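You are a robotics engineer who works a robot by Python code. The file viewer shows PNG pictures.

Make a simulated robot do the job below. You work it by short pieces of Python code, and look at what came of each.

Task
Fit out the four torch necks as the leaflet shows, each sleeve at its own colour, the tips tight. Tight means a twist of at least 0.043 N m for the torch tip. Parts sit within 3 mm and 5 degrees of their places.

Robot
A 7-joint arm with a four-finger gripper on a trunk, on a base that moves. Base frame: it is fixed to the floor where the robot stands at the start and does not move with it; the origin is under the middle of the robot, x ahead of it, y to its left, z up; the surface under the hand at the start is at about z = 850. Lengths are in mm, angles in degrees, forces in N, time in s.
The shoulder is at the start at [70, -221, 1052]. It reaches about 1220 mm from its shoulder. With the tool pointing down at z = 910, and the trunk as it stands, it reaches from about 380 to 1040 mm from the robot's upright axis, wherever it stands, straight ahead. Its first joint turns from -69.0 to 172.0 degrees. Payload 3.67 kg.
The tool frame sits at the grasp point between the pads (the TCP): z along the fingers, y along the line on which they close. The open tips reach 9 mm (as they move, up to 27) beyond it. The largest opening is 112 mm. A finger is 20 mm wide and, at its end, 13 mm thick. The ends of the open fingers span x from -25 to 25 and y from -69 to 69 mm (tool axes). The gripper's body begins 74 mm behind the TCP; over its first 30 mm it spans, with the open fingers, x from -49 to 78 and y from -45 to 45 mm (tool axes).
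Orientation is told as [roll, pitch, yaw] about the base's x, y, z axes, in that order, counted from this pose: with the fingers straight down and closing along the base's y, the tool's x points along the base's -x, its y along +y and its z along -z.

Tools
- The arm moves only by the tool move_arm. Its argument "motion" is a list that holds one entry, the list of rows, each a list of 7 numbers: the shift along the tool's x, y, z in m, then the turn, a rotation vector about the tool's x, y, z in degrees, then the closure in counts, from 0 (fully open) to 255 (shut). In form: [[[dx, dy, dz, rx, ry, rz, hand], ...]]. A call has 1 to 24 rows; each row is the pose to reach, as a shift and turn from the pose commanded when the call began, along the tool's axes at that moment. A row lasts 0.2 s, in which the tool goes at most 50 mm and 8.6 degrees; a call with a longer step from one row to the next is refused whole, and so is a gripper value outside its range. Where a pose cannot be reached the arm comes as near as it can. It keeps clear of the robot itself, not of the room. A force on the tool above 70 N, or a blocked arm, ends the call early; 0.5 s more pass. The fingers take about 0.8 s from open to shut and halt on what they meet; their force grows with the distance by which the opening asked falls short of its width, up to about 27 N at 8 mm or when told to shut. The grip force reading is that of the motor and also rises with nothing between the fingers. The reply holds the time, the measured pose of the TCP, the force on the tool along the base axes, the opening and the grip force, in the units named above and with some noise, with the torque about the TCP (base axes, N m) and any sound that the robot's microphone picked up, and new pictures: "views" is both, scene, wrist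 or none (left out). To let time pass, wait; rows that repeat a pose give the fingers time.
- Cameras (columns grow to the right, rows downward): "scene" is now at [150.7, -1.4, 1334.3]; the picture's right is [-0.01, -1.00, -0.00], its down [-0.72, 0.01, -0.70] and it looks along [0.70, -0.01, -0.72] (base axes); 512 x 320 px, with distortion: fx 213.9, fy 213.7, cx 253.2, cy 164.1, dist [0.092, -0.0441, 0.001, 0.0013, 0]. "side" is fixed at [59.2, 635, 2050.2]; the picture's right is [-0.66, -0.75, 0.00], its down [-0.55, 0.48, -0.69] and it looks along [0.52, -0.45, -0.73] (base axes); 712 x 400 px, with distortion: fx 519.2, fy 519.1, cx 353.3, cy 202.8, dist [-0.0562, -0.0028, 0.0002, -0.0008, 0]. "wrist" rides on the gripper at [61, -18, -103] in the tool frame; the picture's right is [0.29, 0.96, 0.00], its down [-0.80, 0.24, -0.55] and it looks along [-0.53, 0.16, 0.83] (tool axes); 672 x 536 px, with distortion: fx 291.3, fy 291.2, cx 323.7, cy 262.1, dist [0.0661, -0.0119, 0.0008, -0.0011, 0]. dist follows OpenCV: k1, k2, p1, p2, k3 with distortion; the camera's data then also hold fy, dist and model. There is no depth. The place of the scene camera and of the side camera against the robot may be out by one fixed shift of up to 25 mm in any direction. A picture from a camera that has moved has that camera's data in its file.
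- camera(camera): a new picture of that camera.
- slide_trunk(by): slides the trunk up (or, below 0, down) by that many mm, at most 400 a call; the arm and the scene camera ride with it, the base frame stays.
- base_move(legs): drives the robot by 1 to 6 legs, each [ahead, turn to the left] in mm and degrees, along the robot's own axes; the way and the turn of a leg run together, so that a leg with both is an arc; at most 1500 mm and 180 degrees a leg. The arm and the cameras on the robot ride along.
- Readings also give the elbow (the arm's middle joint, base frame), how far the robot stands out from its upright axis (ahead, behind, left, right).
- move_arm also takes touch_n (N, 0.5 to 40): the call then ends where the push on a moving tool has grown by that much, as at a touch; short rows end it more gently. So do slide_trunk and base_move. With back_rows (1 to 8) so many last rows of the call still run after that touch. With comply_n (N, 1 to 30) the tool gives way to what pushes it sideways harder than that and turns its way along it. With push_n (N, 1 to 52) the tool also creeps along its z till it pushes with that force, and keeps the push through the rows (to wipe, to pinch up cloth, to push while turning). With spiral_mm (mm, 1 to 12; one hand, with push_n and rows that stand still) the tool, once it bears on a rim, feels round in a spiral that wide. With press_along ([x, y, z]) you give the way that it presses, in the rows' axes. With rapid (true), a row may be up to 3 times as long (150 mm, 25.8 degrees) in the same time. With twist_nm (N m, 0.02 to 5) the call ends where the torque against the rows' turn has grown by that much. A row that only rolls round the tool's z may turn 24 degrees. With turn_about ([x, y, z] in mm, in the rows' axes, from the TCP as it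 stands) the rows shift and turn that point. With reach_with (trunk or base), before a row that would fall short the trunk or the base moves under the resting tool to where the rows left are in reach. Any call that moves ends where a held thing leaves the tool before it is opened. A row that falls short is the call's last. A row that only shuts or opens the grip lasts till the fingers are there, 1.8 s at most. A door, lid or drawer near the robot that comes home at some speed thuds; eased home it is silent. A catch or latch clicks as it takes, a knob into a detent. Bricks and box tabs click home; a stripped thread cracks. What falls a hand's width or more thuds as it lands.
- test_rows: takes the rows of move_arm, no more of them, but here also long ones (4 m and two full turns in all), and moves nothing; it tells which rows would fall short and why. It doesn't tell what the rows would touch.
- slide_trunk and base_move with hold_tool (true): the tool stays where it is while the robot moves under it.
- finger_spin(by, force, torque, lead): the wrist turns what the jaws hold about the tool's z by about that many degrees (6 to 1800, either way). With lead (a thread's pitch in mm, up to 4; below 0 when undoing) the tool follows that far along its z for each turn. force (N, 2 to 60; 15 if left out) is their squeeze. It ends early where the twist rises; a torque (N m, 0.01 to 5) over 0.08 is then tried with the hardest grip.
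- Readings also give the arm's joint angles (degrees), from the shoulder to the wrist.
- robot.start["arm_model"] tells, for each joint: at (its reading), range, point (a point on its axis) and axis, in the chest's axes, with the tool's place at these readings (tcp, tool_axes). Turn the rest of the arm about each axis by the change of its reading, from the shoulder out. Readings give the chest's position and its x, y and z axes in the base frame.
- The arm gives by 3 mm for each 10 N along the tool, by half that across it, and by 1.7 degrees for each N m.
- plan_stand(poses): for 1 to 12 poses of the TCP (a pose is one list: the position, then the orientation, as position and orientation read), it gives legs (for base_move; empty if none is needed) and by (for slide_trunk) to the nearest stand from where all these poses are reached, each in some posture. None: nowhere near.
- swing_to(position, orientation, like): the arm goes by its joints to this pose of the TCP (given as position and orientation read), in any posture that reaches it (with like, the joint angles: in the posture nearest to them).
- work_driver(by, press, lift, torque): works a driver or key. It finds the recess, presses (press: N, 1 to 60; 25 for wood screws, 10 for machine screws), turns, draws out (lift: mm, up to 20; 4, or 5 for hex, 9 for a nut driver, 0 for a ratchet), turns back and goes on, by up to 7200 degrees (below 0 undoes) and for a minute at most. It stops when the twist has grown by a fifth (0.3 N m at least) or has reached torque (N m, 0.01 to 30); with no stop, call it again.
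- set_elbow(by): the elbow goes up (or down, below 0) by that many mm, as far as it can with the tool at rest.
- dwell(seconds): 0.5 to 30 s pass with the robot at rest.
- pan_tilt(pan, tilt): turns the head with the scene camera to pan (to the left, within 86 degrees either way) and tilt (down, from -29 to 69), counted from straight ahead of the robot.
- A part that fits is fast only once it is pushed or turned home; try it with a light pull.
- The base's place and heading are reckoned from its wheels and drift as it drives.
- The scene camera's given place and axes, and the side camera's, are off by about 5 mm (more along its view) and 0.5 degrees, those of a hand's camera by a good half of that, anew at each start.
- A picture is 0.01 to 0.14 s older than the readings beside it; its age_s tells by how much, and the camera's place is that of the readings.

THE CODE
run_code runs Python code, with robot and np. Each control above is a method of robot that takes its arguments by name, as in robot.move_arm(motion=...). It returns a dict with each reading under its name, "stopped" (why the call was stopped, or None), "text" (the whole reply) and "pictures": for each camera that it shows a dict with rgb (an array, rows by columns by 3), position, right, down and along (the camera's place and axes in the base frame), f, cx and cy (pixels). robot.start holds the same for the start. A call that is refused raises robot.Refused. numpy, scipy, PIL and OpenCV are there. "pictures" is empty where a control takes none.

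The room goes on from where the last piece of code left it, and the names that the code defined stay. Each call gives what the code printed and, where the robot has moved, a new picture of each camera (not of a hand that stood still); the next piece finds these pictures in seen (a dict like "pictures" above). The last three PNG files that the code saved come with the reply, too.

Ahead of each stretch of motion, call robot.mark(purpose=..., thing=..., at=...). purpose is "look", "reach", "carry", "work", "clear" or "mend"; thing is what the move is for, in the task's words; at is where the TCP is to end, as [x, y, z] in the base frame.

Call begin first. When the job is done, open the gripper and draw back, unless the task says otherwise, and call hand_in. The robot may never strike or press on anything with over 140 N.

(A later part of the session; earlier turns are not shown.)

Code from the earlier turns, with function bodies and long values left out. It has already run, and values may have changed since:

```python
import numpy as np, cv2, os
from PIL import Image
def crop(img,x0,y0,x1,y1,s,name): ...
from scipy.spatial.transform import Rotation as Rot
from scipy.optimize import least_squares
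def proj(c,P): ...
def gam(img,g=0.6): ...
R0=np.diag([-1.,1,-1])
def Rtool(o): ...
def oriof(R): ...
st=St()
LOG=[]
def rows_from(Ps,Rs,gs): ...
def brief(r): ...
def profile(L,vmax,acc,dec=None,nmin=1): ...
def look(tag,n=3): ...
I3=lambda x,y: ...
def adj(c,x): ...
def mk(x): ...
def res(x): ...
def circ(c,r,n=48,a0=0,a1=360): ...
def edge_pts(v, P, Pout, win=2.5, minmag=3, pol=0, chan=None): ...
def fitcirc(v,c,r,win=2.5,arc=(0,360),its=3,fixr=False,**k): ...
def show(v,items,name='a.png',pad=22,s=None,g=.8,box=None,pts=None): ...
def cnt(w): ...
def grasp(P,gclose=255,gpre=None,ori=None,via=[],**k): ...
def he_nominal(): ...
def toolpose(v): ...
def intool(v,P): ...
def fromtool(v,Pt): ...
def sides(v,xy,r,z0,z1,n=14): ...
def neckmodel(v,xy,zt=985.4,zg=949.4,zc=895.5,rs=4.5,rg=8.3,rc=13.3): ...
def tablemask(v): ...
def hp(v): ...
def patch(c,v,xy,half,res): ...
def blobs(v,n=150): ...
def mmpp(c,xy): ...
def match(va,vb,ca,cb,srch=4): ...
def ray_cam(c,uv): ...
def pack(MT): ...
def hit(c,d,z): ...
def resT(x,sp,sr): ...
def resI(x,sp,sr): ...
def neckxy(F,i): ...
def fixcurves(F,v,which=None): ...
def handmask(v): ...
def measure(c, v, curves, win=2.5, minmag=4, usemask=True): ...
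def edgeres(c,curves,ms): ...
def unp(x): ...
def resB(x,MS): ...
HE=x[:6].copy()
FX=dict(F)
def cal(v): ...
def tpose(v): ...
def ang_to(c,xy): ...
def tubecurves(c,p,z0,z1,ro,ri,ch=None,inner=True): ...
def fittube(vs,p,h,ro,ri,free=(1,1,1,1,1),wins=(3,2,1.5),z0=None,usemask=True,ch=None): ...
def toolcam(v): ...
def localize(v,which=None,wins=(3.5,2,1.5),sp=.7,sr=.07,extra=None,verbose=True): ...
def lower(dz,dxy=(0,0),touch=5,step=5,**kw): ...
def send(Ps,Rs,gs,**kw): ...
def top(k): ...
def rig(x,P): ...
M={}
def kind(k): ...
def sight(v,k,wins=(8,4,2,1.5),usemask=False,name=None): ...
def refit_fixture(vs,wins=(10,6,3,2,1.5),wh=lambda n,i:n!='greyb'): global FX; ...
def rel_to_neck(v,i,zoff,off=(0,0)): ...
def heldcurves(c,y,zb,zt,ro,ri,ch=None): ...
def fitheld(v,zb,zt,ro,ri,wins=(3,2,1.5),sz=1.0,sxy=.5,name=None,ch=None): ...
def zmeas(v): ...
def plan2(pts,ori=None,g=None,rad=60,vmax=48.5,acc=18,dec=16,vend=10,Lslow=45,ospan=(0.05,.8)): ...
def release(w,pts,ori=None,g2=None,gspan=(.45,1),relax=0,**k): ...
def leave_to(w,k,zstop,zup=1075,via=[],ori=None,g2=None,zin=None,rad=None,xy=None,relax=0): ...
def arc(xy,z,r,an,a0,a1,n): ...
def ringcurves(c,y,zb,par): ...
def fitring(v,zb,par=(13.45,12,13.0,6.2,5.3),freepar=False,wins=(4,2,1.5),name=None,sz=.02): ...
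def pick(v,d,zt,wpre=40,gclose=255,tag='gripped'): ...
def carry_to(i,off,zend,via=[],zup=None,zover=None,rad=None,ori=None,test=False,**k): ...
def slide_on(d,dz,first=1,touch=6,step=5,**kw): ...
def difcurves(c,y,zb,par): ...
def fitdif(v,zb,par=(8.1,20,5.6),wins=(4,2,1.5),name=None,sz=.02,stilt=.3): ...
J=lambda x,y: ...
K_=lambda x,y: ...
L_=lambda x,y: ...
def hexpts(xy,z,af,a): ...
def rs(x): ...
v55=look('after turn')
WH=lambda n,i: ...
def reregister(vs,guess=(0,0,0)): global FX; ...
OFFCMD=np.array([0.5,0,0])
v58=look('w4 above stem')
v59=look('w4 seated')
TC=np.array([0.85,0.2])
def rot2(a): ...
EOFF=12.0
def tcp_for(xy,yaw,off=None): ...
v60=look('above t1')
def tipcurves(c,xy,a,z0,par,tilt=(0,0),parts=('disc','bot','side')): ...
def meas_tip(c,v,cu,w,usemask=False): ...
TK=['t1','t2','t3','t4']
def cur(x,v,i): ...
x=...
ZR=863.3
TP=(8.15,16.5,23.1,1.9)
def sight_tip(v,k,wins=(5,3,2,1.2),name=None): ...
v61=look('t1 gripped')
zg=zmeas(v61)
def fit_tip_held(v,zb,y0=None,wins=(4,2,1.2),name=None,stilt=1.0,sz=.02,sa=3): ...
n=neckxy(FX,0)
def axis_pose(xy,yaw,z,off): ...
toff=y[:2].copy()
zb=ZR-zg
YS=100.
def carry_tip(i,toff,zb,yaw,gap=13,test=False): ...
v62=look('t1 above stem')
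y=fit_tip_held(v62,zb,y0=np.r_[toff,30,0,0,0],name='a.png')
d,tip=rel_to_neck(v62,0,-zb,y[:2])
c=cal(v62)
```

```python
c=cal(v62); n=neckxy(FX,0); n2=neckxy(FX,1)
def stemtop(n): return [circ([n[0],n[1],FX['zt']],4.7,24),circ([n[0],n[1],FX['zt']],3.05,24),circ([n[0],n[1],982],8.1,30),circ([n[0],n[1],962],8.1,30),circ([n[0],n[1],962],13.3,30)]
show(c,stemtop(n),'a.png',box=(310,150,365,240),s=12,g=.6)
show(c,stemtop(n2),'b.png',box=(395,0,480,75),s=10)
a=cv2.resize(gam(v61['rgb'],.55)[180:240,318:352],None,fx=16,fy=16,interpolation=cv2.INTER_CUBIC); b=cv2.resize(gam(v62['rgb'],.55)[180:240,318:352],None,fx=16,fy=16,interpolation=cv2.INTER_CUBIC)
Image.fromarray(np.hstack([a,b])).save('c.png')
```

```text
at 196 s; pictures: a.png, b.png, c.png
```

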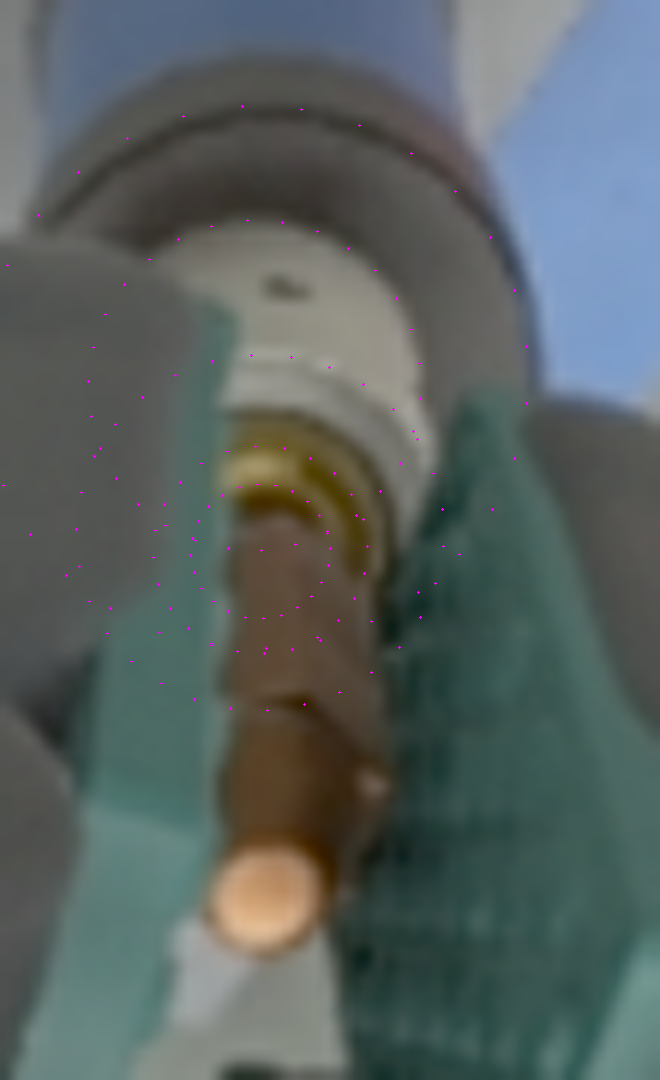

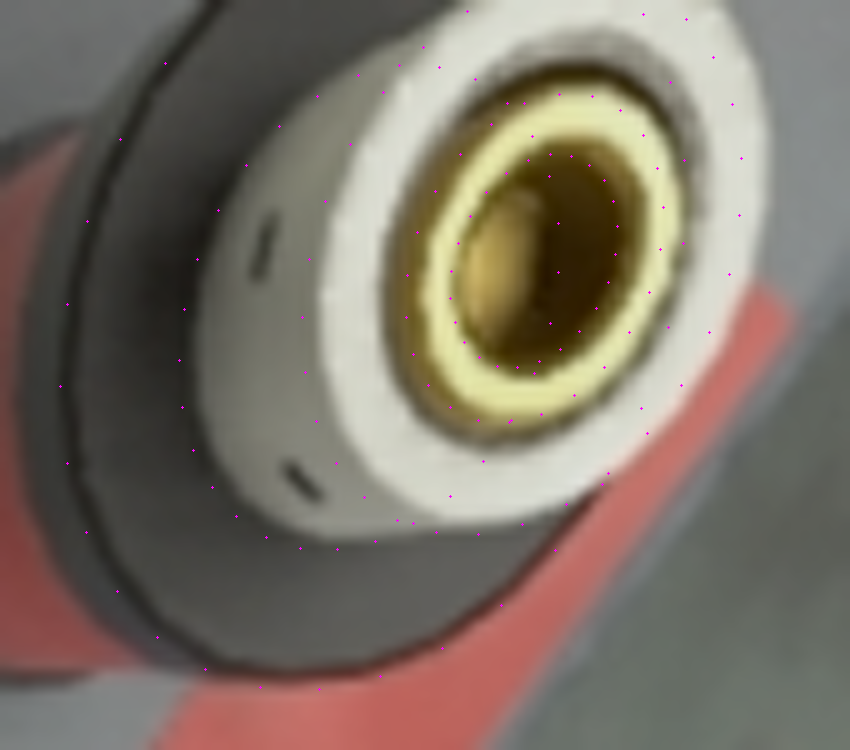

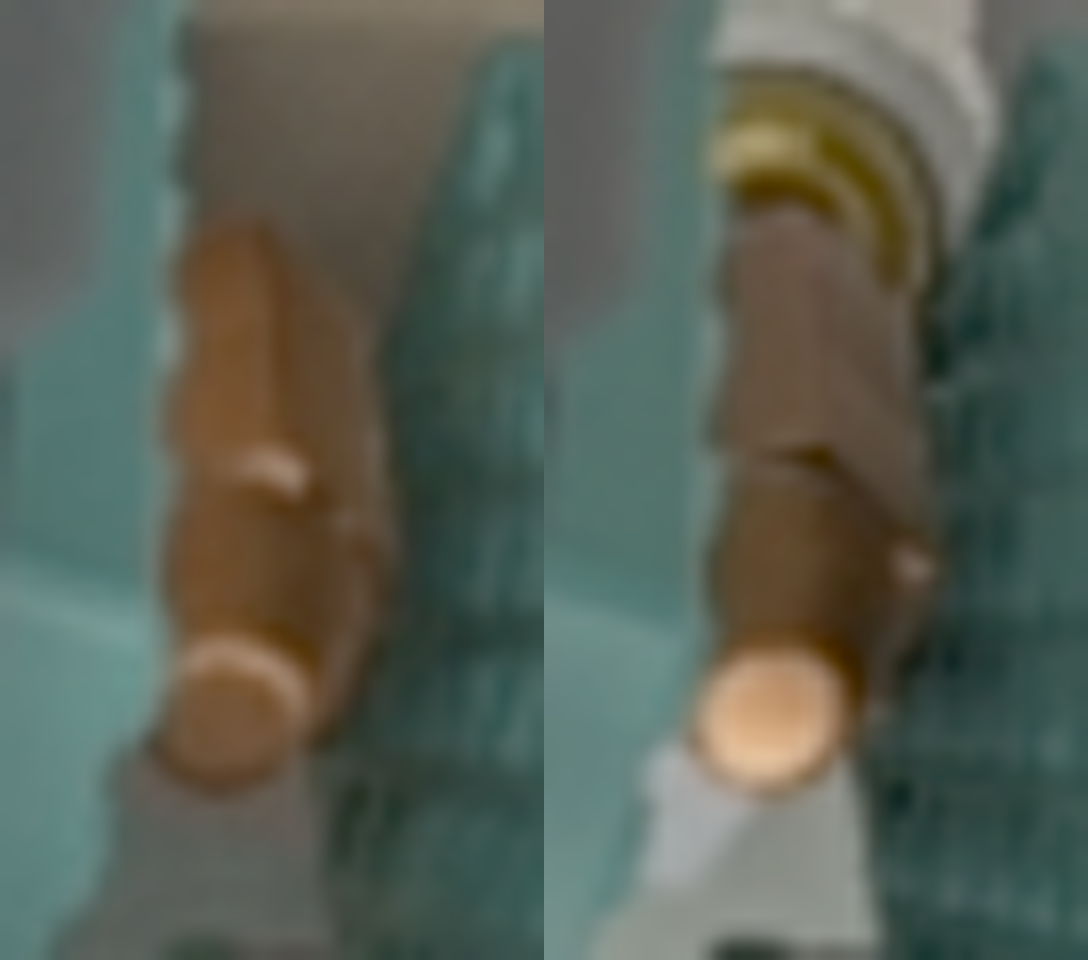

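```python
def stemcurves(c,which=(0,1,2,3),held=None):
    out=[]
    for i in which:
        n=neckxy(FX,i); an=ang_to(c,n)
        if i==held:
            out.append(('sb',i,*arc(n,982.0,4.85,an,-85,5,14),(0,0,1)))
        else:
            out.append(('si',i,*arc(n,FX['zt'],3.15,an,0,360,24),(.5,.5,0)))
            out.append(('sb',i,*arc(n,982.0,4.85,an,-60,60,10),(0,0,1)))
    return out
def loc2(v,held=None,sp=2,sr=.25,wins=(4,2.5,1.5),name=None,box=None,skip=()):
    d=v.get('d',np.zeros(6)).copy(); mkc=lambda d:adj(adj(v,HE),d)
    for w in wins:
        c=mkc(d); cu=fixcurves(FX,c,lambda n,i:n in('lab','colb')); ms=measure(c,v,cu,w)
        cu2=stemcurves(c,[i for i in range(4) if i!=held and i not in skip]); ms2=measure(c,v,cu2,w)
        cu3=stemcurves(c,[held],held) if held is not None else []; ms3=measure(c,v,cu3,w,usemask=False)
        cu=cu+cu2+cu3; ms=ms+ms2+ms3
        s=least_squares(lambda d:np.r_[edgeres(mkc(d),cu,ms)/.3,d/np.array([sp]*3+[sr]*3)],d,loss='cauchy',x_scale='jac'); d=s.x
    v['d']=d; p,R=tpose(v); c=mkc(d)
    print('loc n',len(s.fun)-6,'med',round(float(np.median(np.abs(s.fun))*.3),2),'d',d,'tool',p,oriof(R),'tool-cmd',p-v['cmdP'])
    print('   ',[(q[0],q[1],len(m[0]),round(float(np.median(edgeres(c,[q],[m]))),2)) for q,m in zip(cu,ms) if m is not None and q[0] in('si','sb')])
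    if name: show(c,[q[2] for q in cu],name,box=box or (300,0,490,240),s=4,pts=np.concatenate([m[1] for m in ms if m]))
loc2(v62,held=0,name='a.png')
for t_ in ([-10.73,0.32],): d,tip=rel_to_neck(v62,0,-zb+7,t_)
for v in (v55,v58,v59): loc2(v)
```

```text
loc n 115 med 0.18 d [-3.11  0.89 -0.95 -0.38 -0.3  -0.05] tool [ 761.53    7.04 1027.2 ] [ -0.02   0.38 100.14] tool-cmd [ 2.64 -0.19  1.45]
    [('si', 1, 18, -0.03), ('sb', 1, 3, -1.01), ('sb', 0, 14, -0.06)]
part end at [763.15  -3.81 991.2 ] needs [-2.22  0.42]
loc n 293 med 0.1 d [-0.9   0.2   0.15 -0.22 -0.15 -0.14] tool [ 750.25  -83.97 1075.67] [ 0.12  0.25 -0.51] tool-cmd [ 1.45 -1.17 -0.03]
    [('si', 1, 24, 0.03), ('sb', 1, 4, -1.08), ('si', 2, 24, 0.09), ('sb', 2, 9, -0.83), ('si', 3, 24, 0.46)]
loc n 261 med 0.1 d [ 0.44  0.09  0.94 -0.26 -0.04  0.  ] tool [ 734.31 -241.39 1019.27] [0.08 0.32 0.03] tool-cmd [ 1.79 -0.44  0.33]
    [('si', 0, 21, 0.62), ('sb', 0, 10, -0.37), ('si', 1, 20, 0.46), ('sb', 1, 6, -1.11)]
loc n 227 med 0.1 d [ 0.95 -0.39 -1.01 -0.07  0.13 -0.04] tool [ 732.55 -241.15  992.86] [-0.08  0.05  0.01] tool-cmd [ 0.64 -0.18  1.36]
    [('si', 1, 23, 0.54), ('sb', 1, 6, -1.1)]
at 196 s; pictures: a.png
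```

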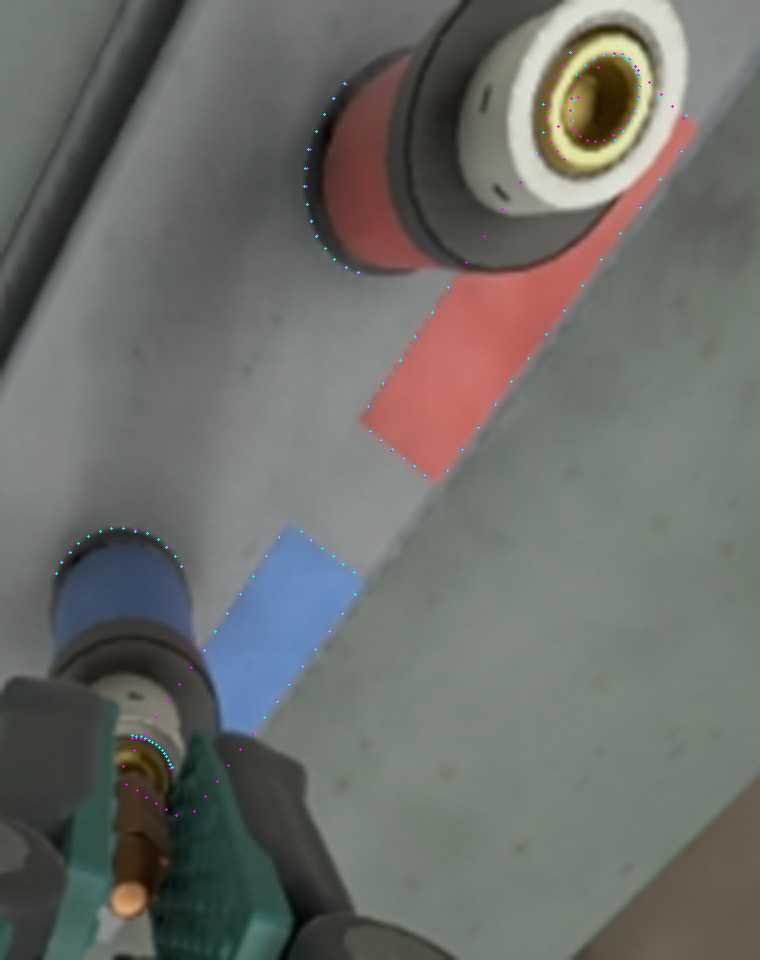

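```python
def stemcurves(c,which=(0,1,2,3),held=None):
    out=[]
    for i in which:
        if i==held: continue
        n=neckxy(FX,i); an=ang_to(c,n)
        out.append(('si',i,*arc(n,FX['zt'],3.15,an,0,360,24),(.5,.5,0)))
        out.append(('so',i,*arc(n,FX['zt'],4.35,an,-70,70,14),(-.5,-.5,0)))
    return out
def rect(v,xy,z,half=9,res=.025,g=.6,rings=(3.15,4.35,4.75),mark=None):
    c=cal(v); p,R=tpose(v); yaw=oriof(R)[2]; a=np.arange(-half,half,res); U,V=np.meshgrid(a,a)
    Q=np.stack([V,U],-1).reshape(-1,2)@rot2(yaw).T+xy      # rows: tool forward, columns: tool left
    u=proj(c,np.c_[Q,np.full(len(Q),z)]); im=gam(v['rgb'],g)
    out=cv2.remap(im,u[:,0].reshape(U.shape).astype(np.float32),u[:,1].reshape(U.shape).astype(np.float32),cv2.INTER_CUBIC)
    for r_ in rings:
        for t in np.radians(np.arange(0,360,10)): cv2.circle(out,(int((half+r_*np.cos(t))/res),int((half+r_*np.sin(t))/res)),1,(255,0,255),-1)
    return out
for sr in (.07,.25):
    v62['d']=np.zeros(6); localize(v62,sp=2,sr=.12,which=lambda n,i:n in('lab','colb'),wins=(6,3),verbose=False)
    loc2(v62,held=0,sr=sr); d,tip=rel_to_neck(v62,0,-zb+7,[-10.73,0.32])
Image.fromarray(np.hstack([rect(v62,neckxy(FX,0),FX['zt']),rect(v62,neckxy(FX,1),FX['zt'])])).save('a.png')
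for v in (v55,v58,v59): loc2(v,sr=.1)
Image.fromarray(np.hstack([rect(v55,neckxy(FX,1),FX['zt']),rect(v55,neckxy(FX,2),FX['zt'])])).save('b.png')
```

```text
loc n 109 med 0.1 d [-0.89 -0.9  -1.29  0.01  0.18  0.05] tool [ 760.9     5.63 1026.92] [-0.34 -0.12 99.96] tool-cmd [ 2.01 -1.6   1.16]
    [('si', 1, 16, -0.42)]
part end at [762.64  -4.88 990.82] needs [-1.71  1.49]
loc n 109 med 0.1 d [-0.82 -0.88 -1.25 -0.    0.19  0.08] tool [ 760.83    5.63 1026.89] [-0.36 -0.12 99.97] tool-cmd [ 1.95 -1.6   1.14]
    [('si', 1, 16, -0.37)]
part end at [762.58  -4.88 990.8 ] needs [-1.66  1.49]
loc n 320 med 0.1 d [-0.87  0.28  0.15 -0.23 -0.14 -0.15] tool [ 750.29  -83.95 1075.71] [ 0.11  0.26 -0.51] tool-cmd [ 1.49 -1.15  0.01]
    [('si', 1, 24, 0.0), ('si', 2, 24, 0.11), ('si', 3, 24, 0.51)]
loc n 276 med 0.1 d [ 0.45 -0.32  1.06 -0.18 -0.05  0.  ] tool [ 734.18 -241.4  1019.03] [0.11 0.24 0.04] tool-cmd [ 1.66 -0.45  0.09]
    [('si', 0, 23, 0.6), ('si', 1, 21, 0.32)]
loc n 236 med 0.1 d [ 0.41 -0.77 -0.27 -0.05 -0.03 -0.11] tool [ 732.73 -241.31  992.06] [0.08 0.07 0.03] tool-cmd [ 0.83 -0.35  0.56]
    [('si', 1, 24, 0.55)]
at 196 s; pictures: a.png, b.png
```

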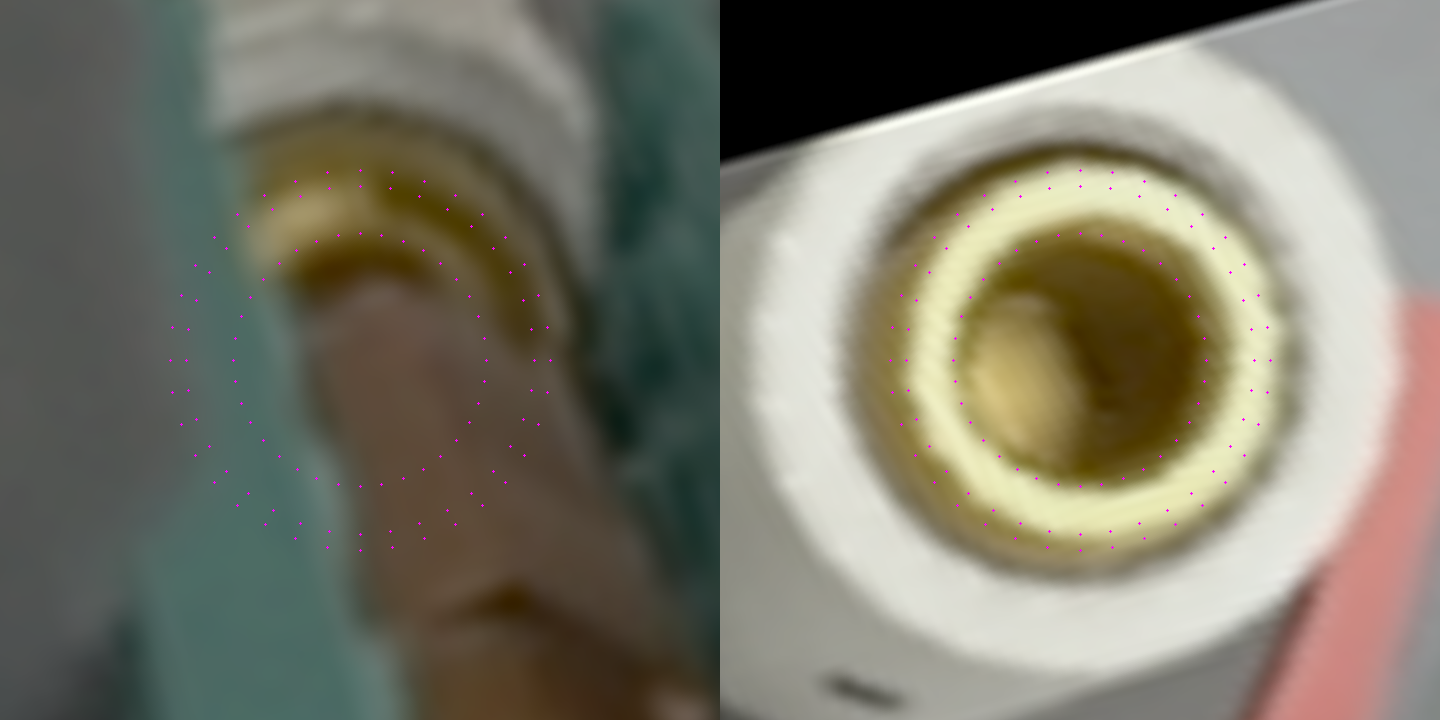

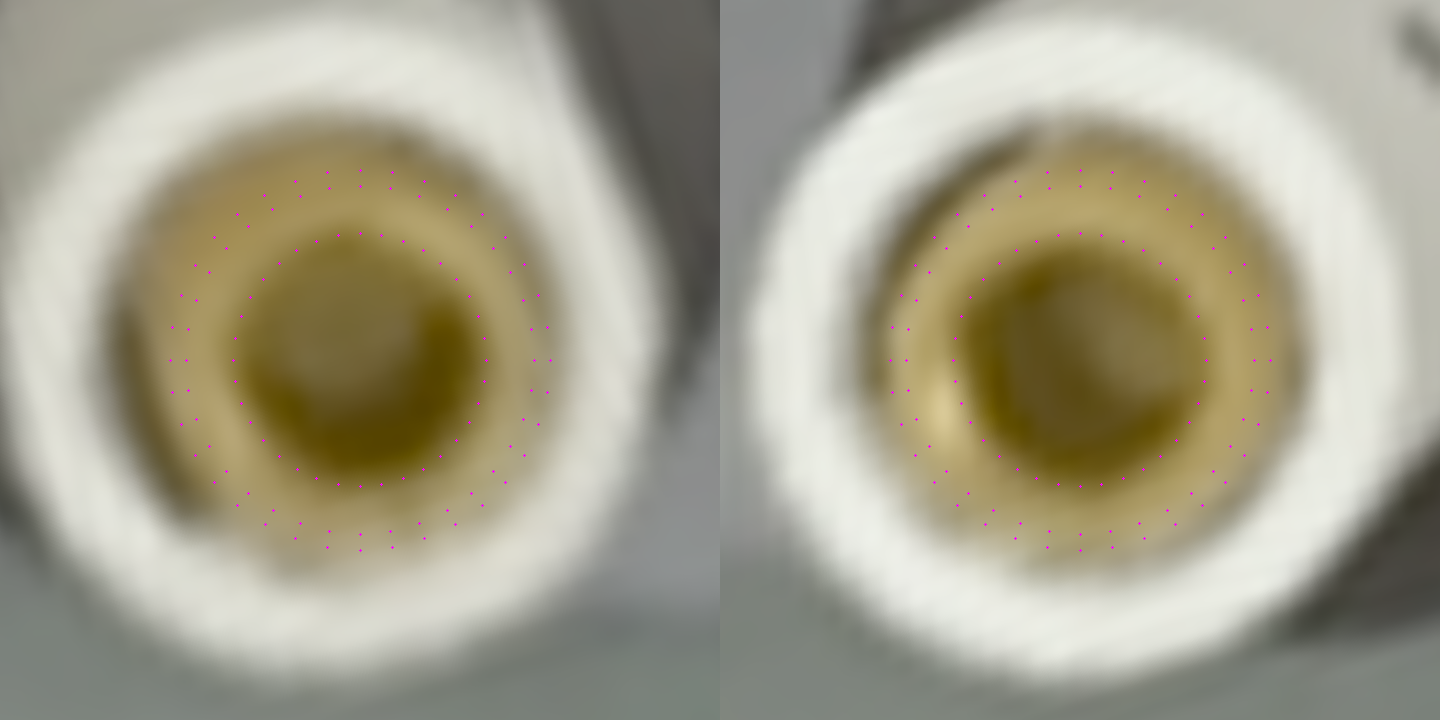

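```python
r=slide_on([-1.85,1.4],15,first=1.5,touch=3.5,step=2.5)
v63=look('t1 in mouth'); localize(v63,sp=2,sr=.12,which=lambda n,i:n in('lab','colb'),wins=(6,3),verbose=False); loc2(v63,held=0,sr=.1)
d,tip=rel_to_neck(v63,0,-zb,[-10.73,0.32])
Image.fromarray(np.hstack([rect(v63,neckxy(FX,0),FX['zt']),rect(v63,neckxy(FX,1),FX['zt'])])).save('a.png')
crop(gam(v63['rgb'],.55),305,160,365,240,12,'b.png')
```

```text
t 198.4 pos [757.1, 9.6, 1015.3] ori [-0.3, -0.1, 100.0] F [-0.1, 0.9, 0.7] T [0.03, 0.03, -0.02] w 9.5 ff 26.6 stop stopped in row 8: the force on the tool changed by as much as was asked; the commanded pose now lies on the row's line, as far along as the tool got
   cmd [ 757.03    8.63 1015.3 ] [  0.   0. 100.] q [149.8, 4.7, 11.6, 110.1, -14.6, -41.6, -113.9] elbow [418.8, 103.1, 1571.5]
   >> joints allow a turn about the tool's z of: [90.0, -90.0]
   >> stopped in row 8: the force on the tool changed by as much as was asked; the commanded pose now lies on the row's line, as far along as the tool got
loc n 100 med 0.11 d [-0.62 -0.96 -1.25  0.04  0.04  0.05] tool [ 758.98    7.07 1015.69] [-0.25 -0.14 99.97] tool-cmd [ 1.95 -1.56  0.39]
    [('si', 1, 14, -0.37)]
part end at [760.64  -3.46 986.59] needs [0.29 0.07]
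at 198 s; pictures: scene, wrist, side, a.png, b.png
```

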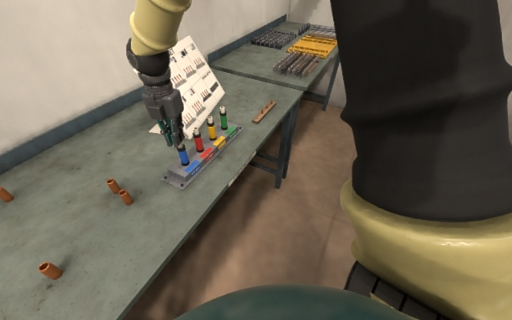

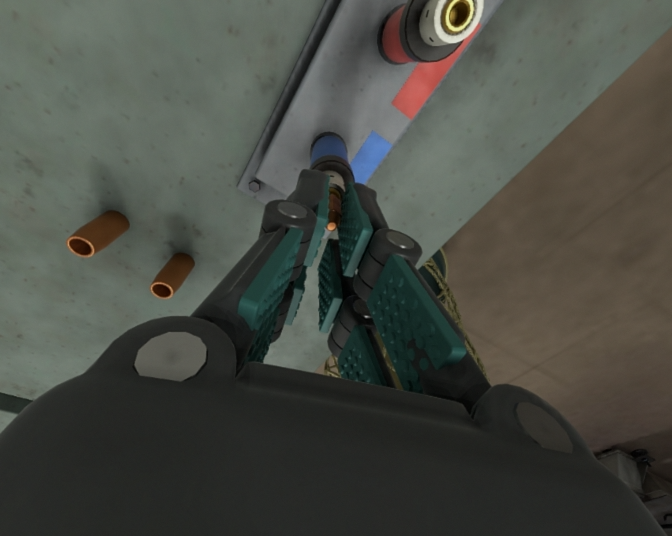

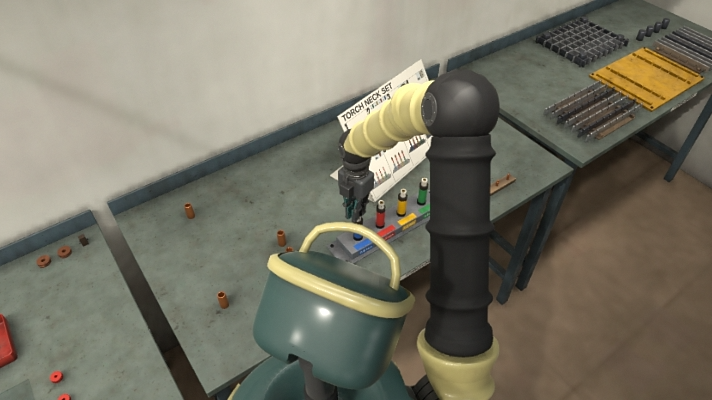

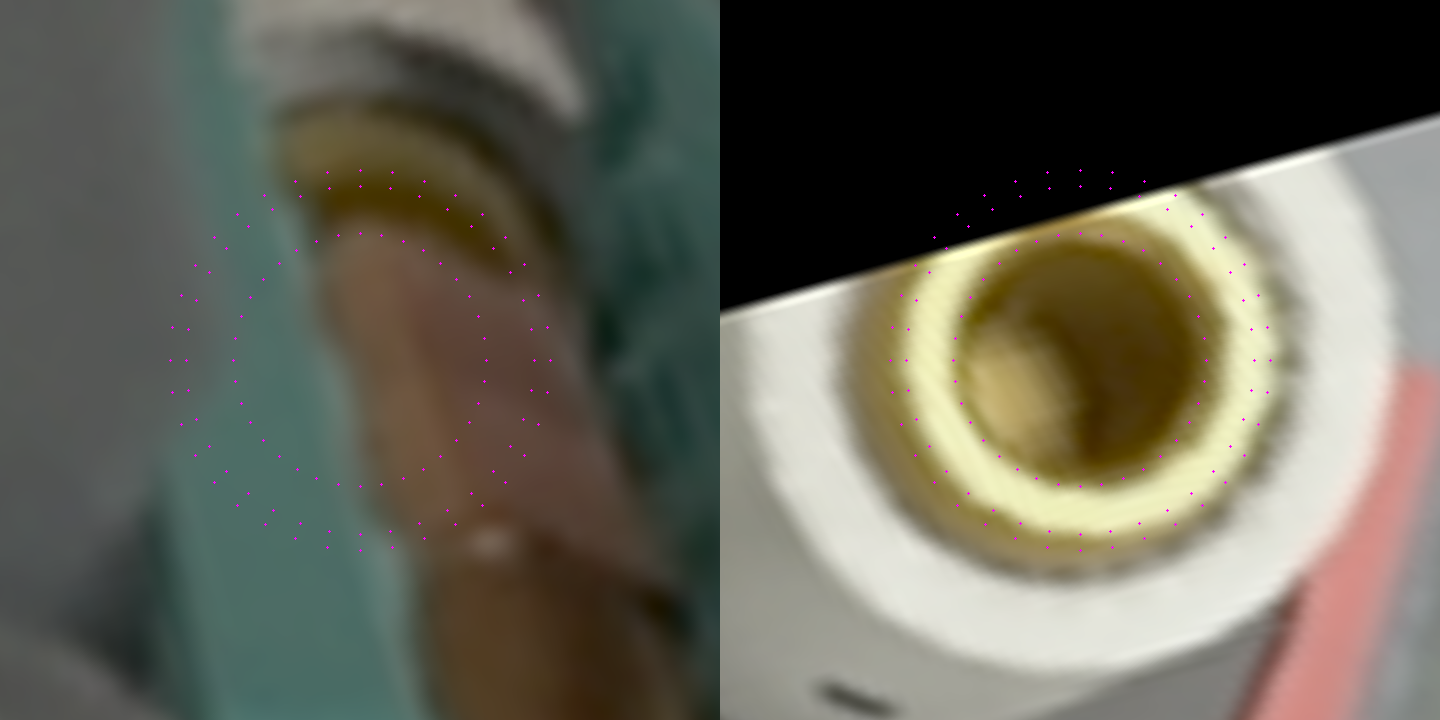

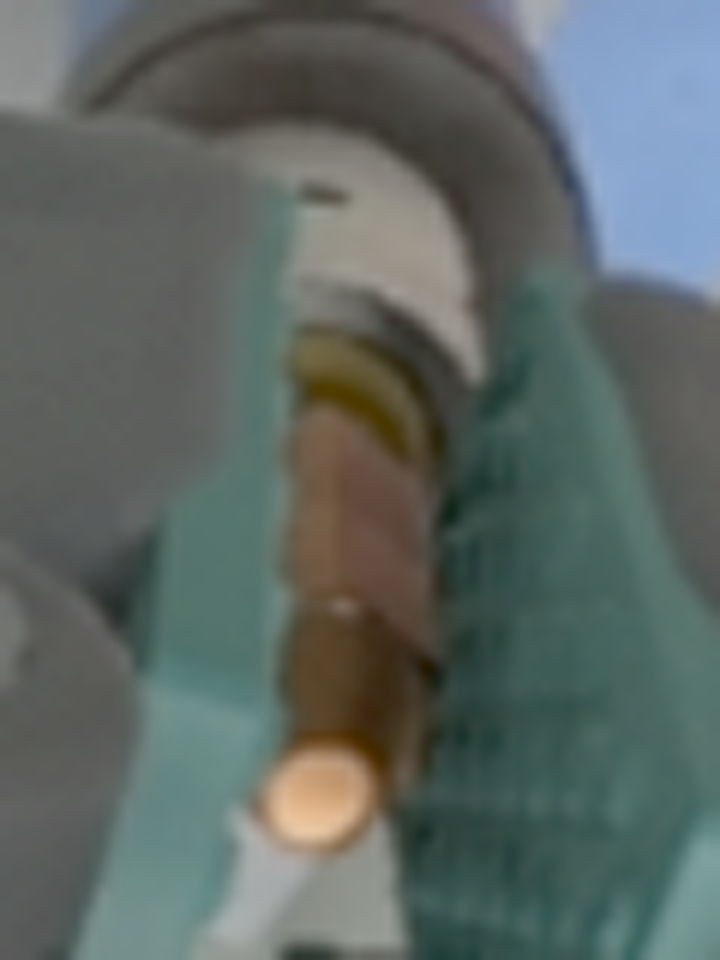

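```python
def tipaxis(toff): o=np.array(toff)-TC; return np.array([-o[0],o[1],0.])     # in the tool frame
def turn_rows(seq,about,**kw):
    # seq: list of (angle about tool z, shift along tool z in mm, grip[, dx, dy])
    rows=[[ (s[3]/1000 if len(s)>3 else 0.),(s[4]/1000 if len(s)>3 else 0.),s[1]/1000,0.,0.,float(s[0]),float(s[2])] for s in seq]
    P0,Rr=st.P.copy(),st.R.copy(); a=np.array(about,float)
    r=robot.move_arm(motion=[rows],turn_about=[float(x) for x in a],**kw); st.last=r
    def pose(row,ang=None):
        R1=Rr@Rot.from_rotvec([0,0,row[5] if ang is None else ang],degrees=True).as_matrix()
        return P0+Rr@(a+np.array(row[:3])*1000)-R1@a,R1
    if r['stopped']:
        import re
        m=re.search(r'row (\d+)',r['stopped']); k=int(m.group(1))-1 if m else len(rows)-1
        rel=Rot.from_matrix(Rr.T@Rtool(r['orientation'])).as_rotvec(degrees=True)[2]; ang=rel+360*np.round((rows[k][5]-rel)/360)
        st.P,st.R=pose(rows[k],ang); st.g=rows[k][6]; st.turned=ang
        print('turned',round(ang,1))
    else: st.P,st.R=pose(rows[-1]); st.g=rows[-1][6]; st.turned=rows[-1][5]
    if 'push_n' in kw: st.P[2]=r['position'][2]
    LOG.append((st.P.copy(),oriof(st.R),{k:v for k,v in r.items() if k!='pictures'})); brief(r)
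    F=np.array(r['force']); Ta=np.array(r['ft_torque'])+np.cross(-(st.R@a)/1000,F); print('   torque about the tip',round(float(Ta[2]),3),'force in tool axes',st.R.T@F)
    return r
def ramp(total,vmax=24,acc=10):
    sg=np.sign(total); u=profile(abs(total),vmax-.01,acc); return sg*abs(total)*u
AB=tipaxis([-10.73,0.32]); print(AB)
robot.mark(purpose='work',thing='torch tip',at=[*axis_pose(neckxy(FX,0),-200,1013,toff)[0]])
an=ramp(160,16,7)
seq=[(a,1.0+a/360*1.0,255) for a in an]
try: r=turn_rows(seq,AB,twist_nm=0.09)
except robot.Refused as e: print('refused',e)
```

```text
[11.58  0.12  0.  ]
refused row 2 steps farther than a row can; nothing moved
at 198 s; pictures: scene, wrist, side
```

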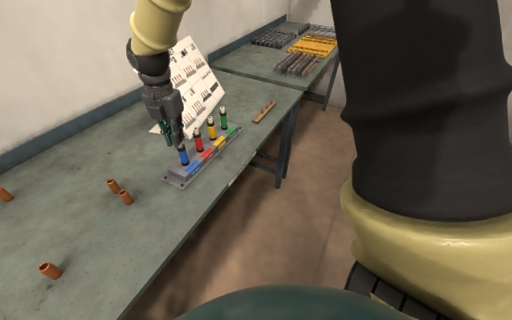

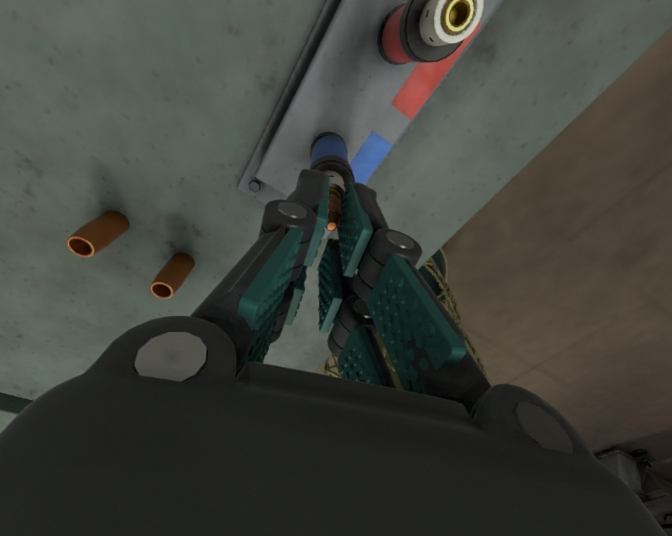

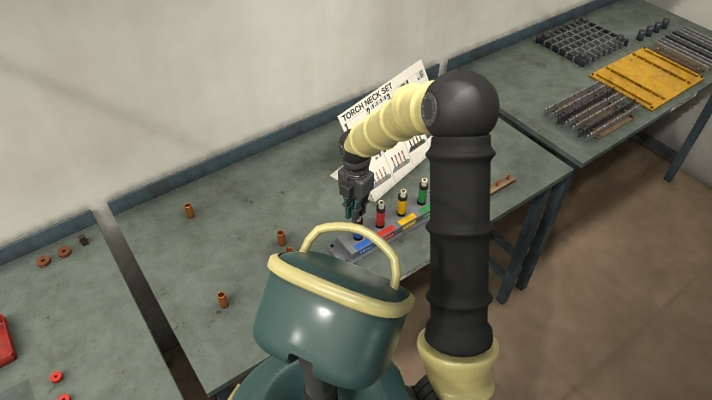

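```python
an=np.arange(1,21)*8.5
seq=[(a,1.0+a/360*1.0,255) for a in an]
r=turn_rows(seq,AB,twist_nm=0.09)
WL=lambda n,i:n in('lab','colb')
def locate(v,held):
    localize(v,sp=2,sr=.12,which=WL,wins=(6,3),verbose=False); loc2(v,held=held,sr=.12)
v64=look('t1 half turn'); locate(v64,0)
d,tip=rel_to_neck(v64,0,-zb,[-10.73,0.32])
crop(gam(v64['rgb'],.55),305,160,365,240,12,'b.png')
```

```text
t 203.5 pos [764.5, -13.6, 1014.2] ori [0.1, 0.1, -70.1] F [-0.2, -3.8, 2.8] T [0.0, 0.01, -0.02] w 9.5 ff 26.3 stop None
   cmd [ 762.77  -13.72 1013.83] [  0.   0. -70.] q [149.5, -12.5, -4.0, 107.7, 18.9, -43.5, 26.1] elbow [498.6, 224.2, 1560.3]
   >> joints allow a turn about the tool's z of: [0.0, -260.0]
   torque about the tip -0.037 force in tool axes [-3.5  -1.49 -2.8 ]
loc n 99 med 0.0 d [-0.07  0.44  0.64  0.01 -0.34  0.13] tool [ 764.03  -13.82 1015.28] [  0.38   0.16 -69.69] tool-cmd [ 1.26 -0.1   1.45]
    []
part end at [760.76  -3.5  986.24] needs [0.16 0.11]
at 204 s; pictures: scene, wrist, side, b.png
```

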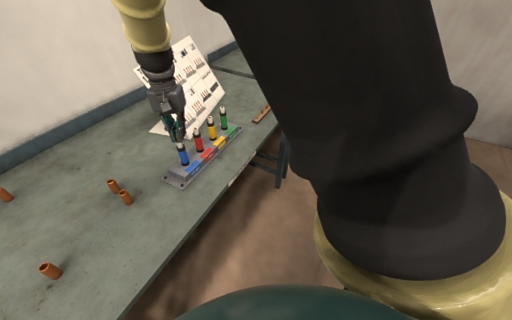

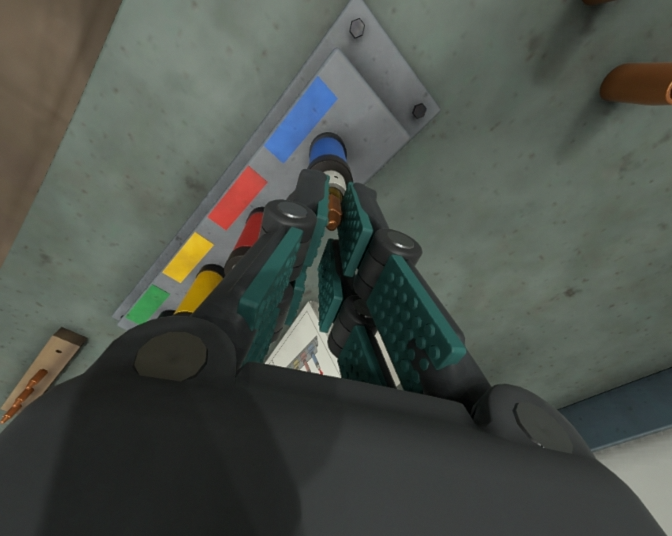

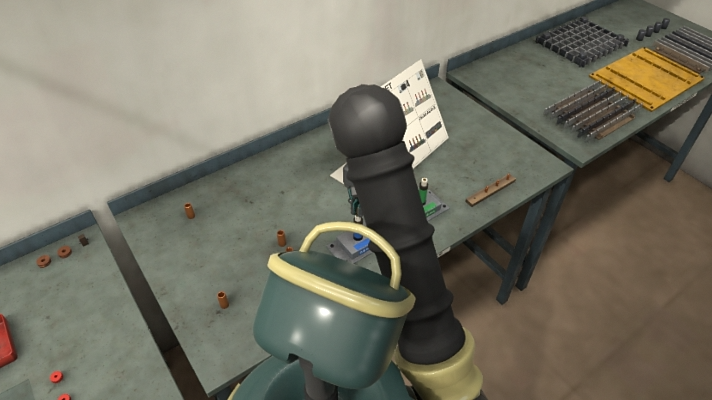

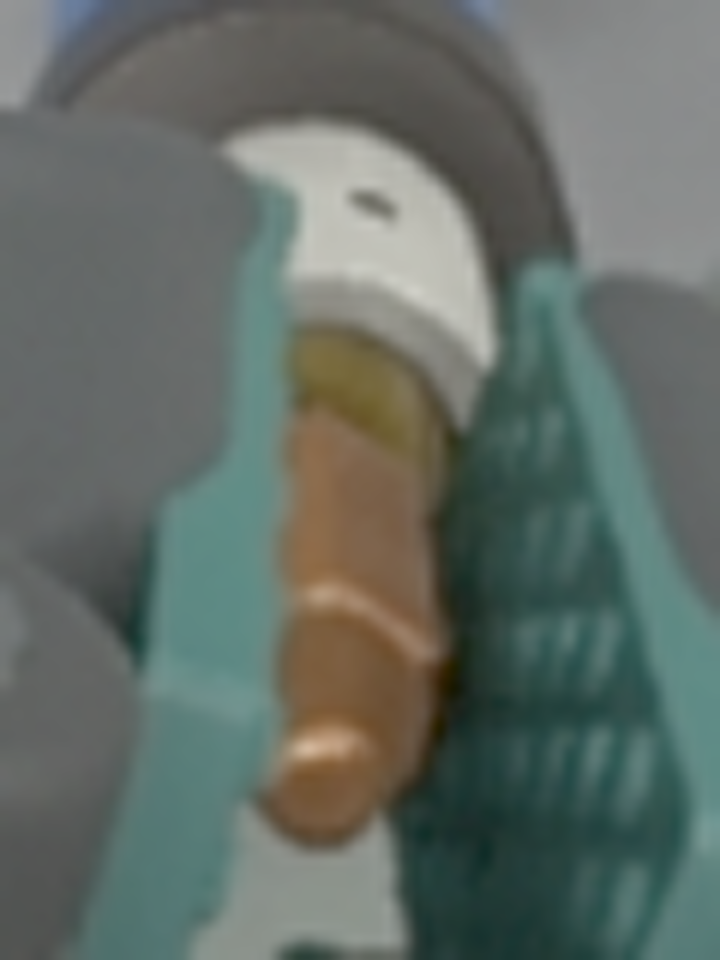

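```python
AB=np.array([11.9,0.25,0])
Ps=[];Rs=[]
for a in np.arange(10,171,10):
    R1=st.R@Rot.from_rotvec([0,0,a],degrees=True).as_matrix(); Ps.append(st.P+st.R@AB-R1@AB); Rs.append(R1)
print(robot.test_rows(motion=[rows_from(Ps,Rs,[255]*len(Ps))])['text'])
an=ramp(130,14,6)
seq=[(a,0.2+a/360*1.0,255,-0.45,-0.2) for a in an]; print(len(seq))
r=turn_rows(seq,AB,twist_nm=0.09,rapid=True)
v65=look('t1 stroke 1'); locate(v65,0)
d,tip=rel_to_neck(v65,0,-zb,[-10.73,0.32])
crop(gam(v65['rgb'],.55),305,160,365,240,12,'b.png')
```

```text
would fall short: row 16, 17 (row 16: the arm would meet the robot's body; short by 3.0 mm and 13.0 degrees; another posture of the arm reaches the last pose; with reach_with the robot looks for a place from which the rows are in reach)
12
t 206.3 pos [748.6, 2.1, 1014.8] ori [0.0, -0.1, 159.6] F [-1.2, -1.7, 3.4] T [-0.04, -0.03, 0.0] w 9.5 ff 26.8 stop None
   cmd [ 747.81    1.36 1013.27] [  0.   0. 160.] q [151.2, -13.4, -3.6, 110.7, 20.1, -42.4, 155.8] elbow [489.4, 237.6, 1565.0]
   >> joints allow a turn about the tool's z of: [0.0, -360.0]
   torque about the tip 0.024 force in tool axes [-0.55  2.01 -3.4 ]
loc n 152 med 0.1 d [ 0.61 -1.41  0.02 -0.08 -0.05  0.05] tool [ 750.54    0.54 1014.34] [  0.08  -0.   159.79] tool-cmd [ 2.74 -0.82  1.08]
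    [('si', 1, 24, -0.6), ('si', 2, 9, 0.4)]
part end at [760.49  -3.5  985.27] needs [0.44 0.11]
at 206 s; pictures: scene, wrist, side, b.png
```

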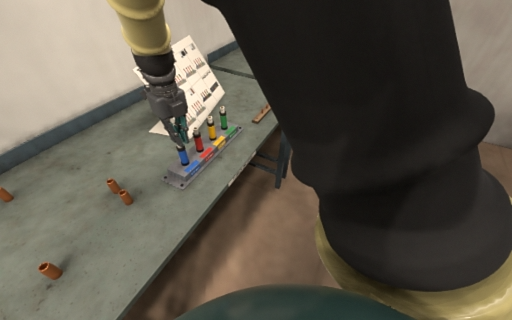

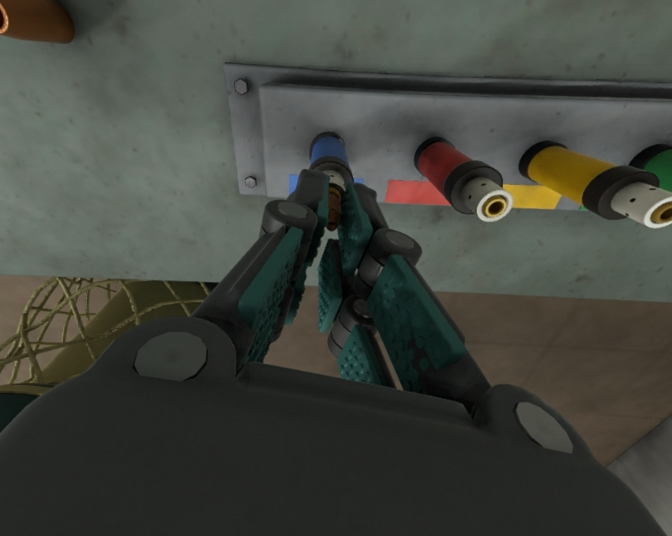

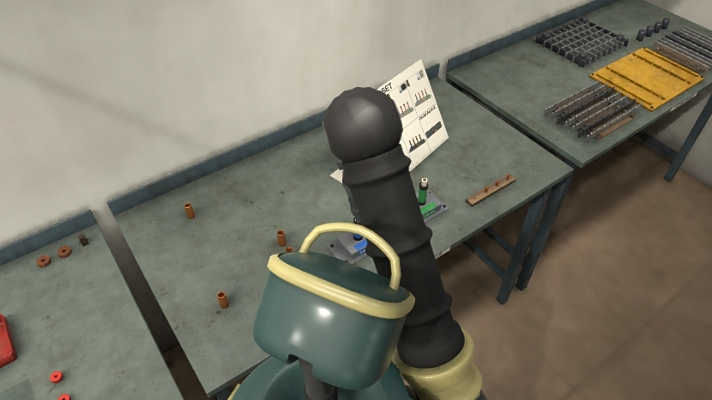

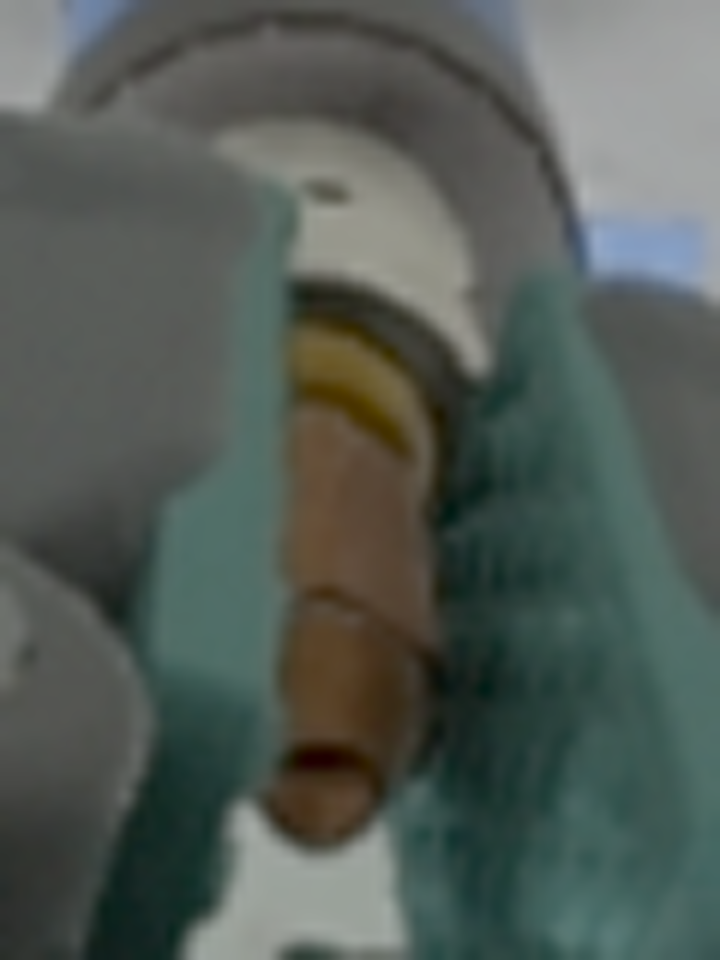

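```python
P=st.P+[-0.1,-0.2,2.0]
r=send([P,P,P],[st.R]*3,[255]*3)
v66=look('t1 pull'); locate(v66,0); d,tip=rel_to_neck(v66,0,-zb,[-10.73,0.32])
```

```text
t 206.9 pos [748.7, 2.0, 1014.8] ori [0.0, -0.2, 159.9] F [-1.2, 0.4, -2.0] T [0.01, 0.0, 0.0] w 9.5 ff 27.1 stop None
   cmd [ 747.71    1.16 1015.27] [  0.   0. 160.] q [151.2, -13.4, -3.6, 110.7, 20.1, -42.6, 155.6] elbow [491.8, 238.6, 1567.2]
   >> mean force: [-0.24, -0.04, -2.04]
   >> joints allow a turn about the tool's z of: [0.0, -360.0]
loc n 151 med 0.11 d [ 0.61 -1.49  0.1  -0.07 -0.06  0.01] tool [ 750.55    0.47 1014.25] [  0.09  -0.12 159.92] tool-cmd [ 2.85 -0.69 -1.01]
    [('si', 1, 24, -0.59), ('si', 2, 10, 0.31)]
part end at [760.45  -3.54 985.16] needs [0.48 0.15]
at 207 s; pictures: scene, wrist, side
```

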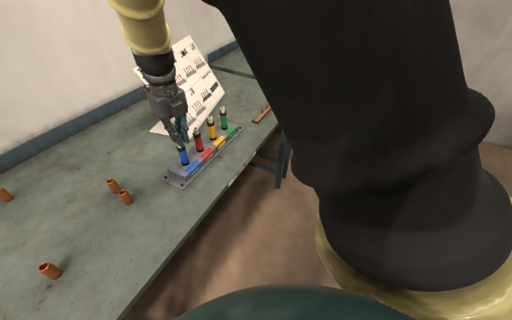

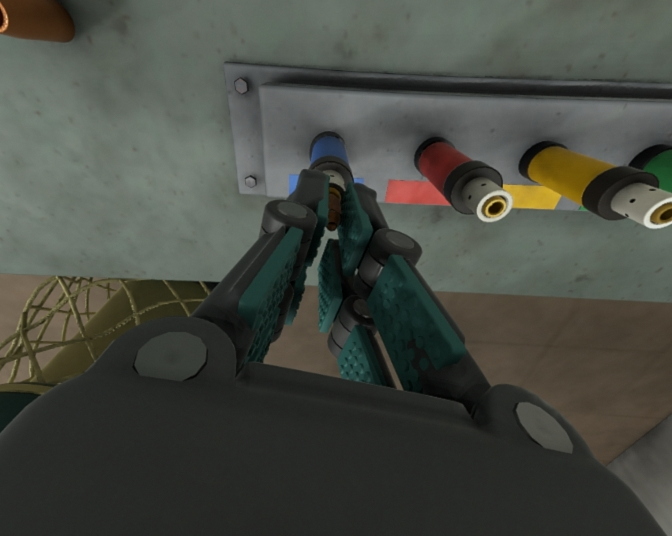

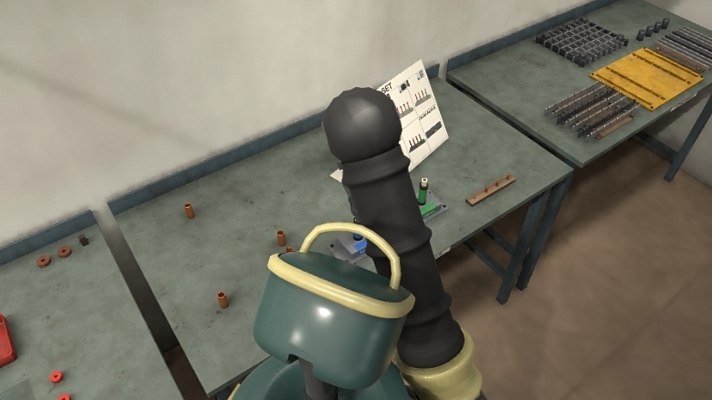

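```python
def back_swing(angle,gclose,dz=0,wopen=17,dxy=(0,0)):
    an=ramp(-angle,24.5,12); g=cnt(wopen)
    seq=[(0,0,g)]+[(a,dz*a/-angle,g,dxy[0]*a/-angle,dxy[1]*a/-angle) for a in an]+[(-angle,dz,g,*dxy),(-angle,dz,gclose,*dxy)]
    return turn_rows(seq,AB,rapid=True)
def stroke(angle,lead=1.1,vmax=15,acc=7,twist=0.06,push=0.3,dxy=(0,0),g=None):
    an=ramp(angle,vmax,acc); g=st.g if g is None else g
    seq=[(a,push+a/360*lead,g,*dxy) for a in an]; assert len(seq)<=24,len(seq)
    return turn_rows(seq,AB,twist_nm=twist,rapid=bool(vmax>8.5))
r=back_swing(300,cnt(5.5))
v67=look('t1 regrip'); locate(v67,0); d,tip=rel_to_neck(v67,0,-zb,[-10.73,0.32])
crop(gam(v67['rgb'],.55),305,160,365,240,12,'b.png')
```

```text
t 211.1 pos [757.7, 9.0, 1015.7] ori [0.0, 0.0, 100.2] F [-2.2, 0.3, -0.2] T [0.01, 0.03, 0.01] w 9.5 ff 10.8 stop None
   cmd [ 756.98    8.62 1015.27] [  0.   0. 100.] q [131.0, 36.1, 47.7, 110.1, -62.8, -66.9, -77.0] elbow [334.6, -137.3, 1407.9]
   >> mean force: [-0.57, 0.14, 0.05]
   >> joints allow a turn about the tool's z of: [300.0, -100.0]
   torque about the tip 0.035 force in tool axes [-0.68  2.11  0.2 ]
loc n 103 med 0.11 d [ 0.79 -2.35 -1.32  0.1   0.17  0.06] tool [ 758.95    6.95 1015.07] [ -0.1   -0.08 100.36] tool-cmd [ 1.97 -1.67 -0.2 ]
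    [('si', 1, 15, -0.15)]
part end at [760.61  -3.61 985.98] needs [0.32 0.22]
at 211 s; pictures: scene, wrist, side, b.png
```

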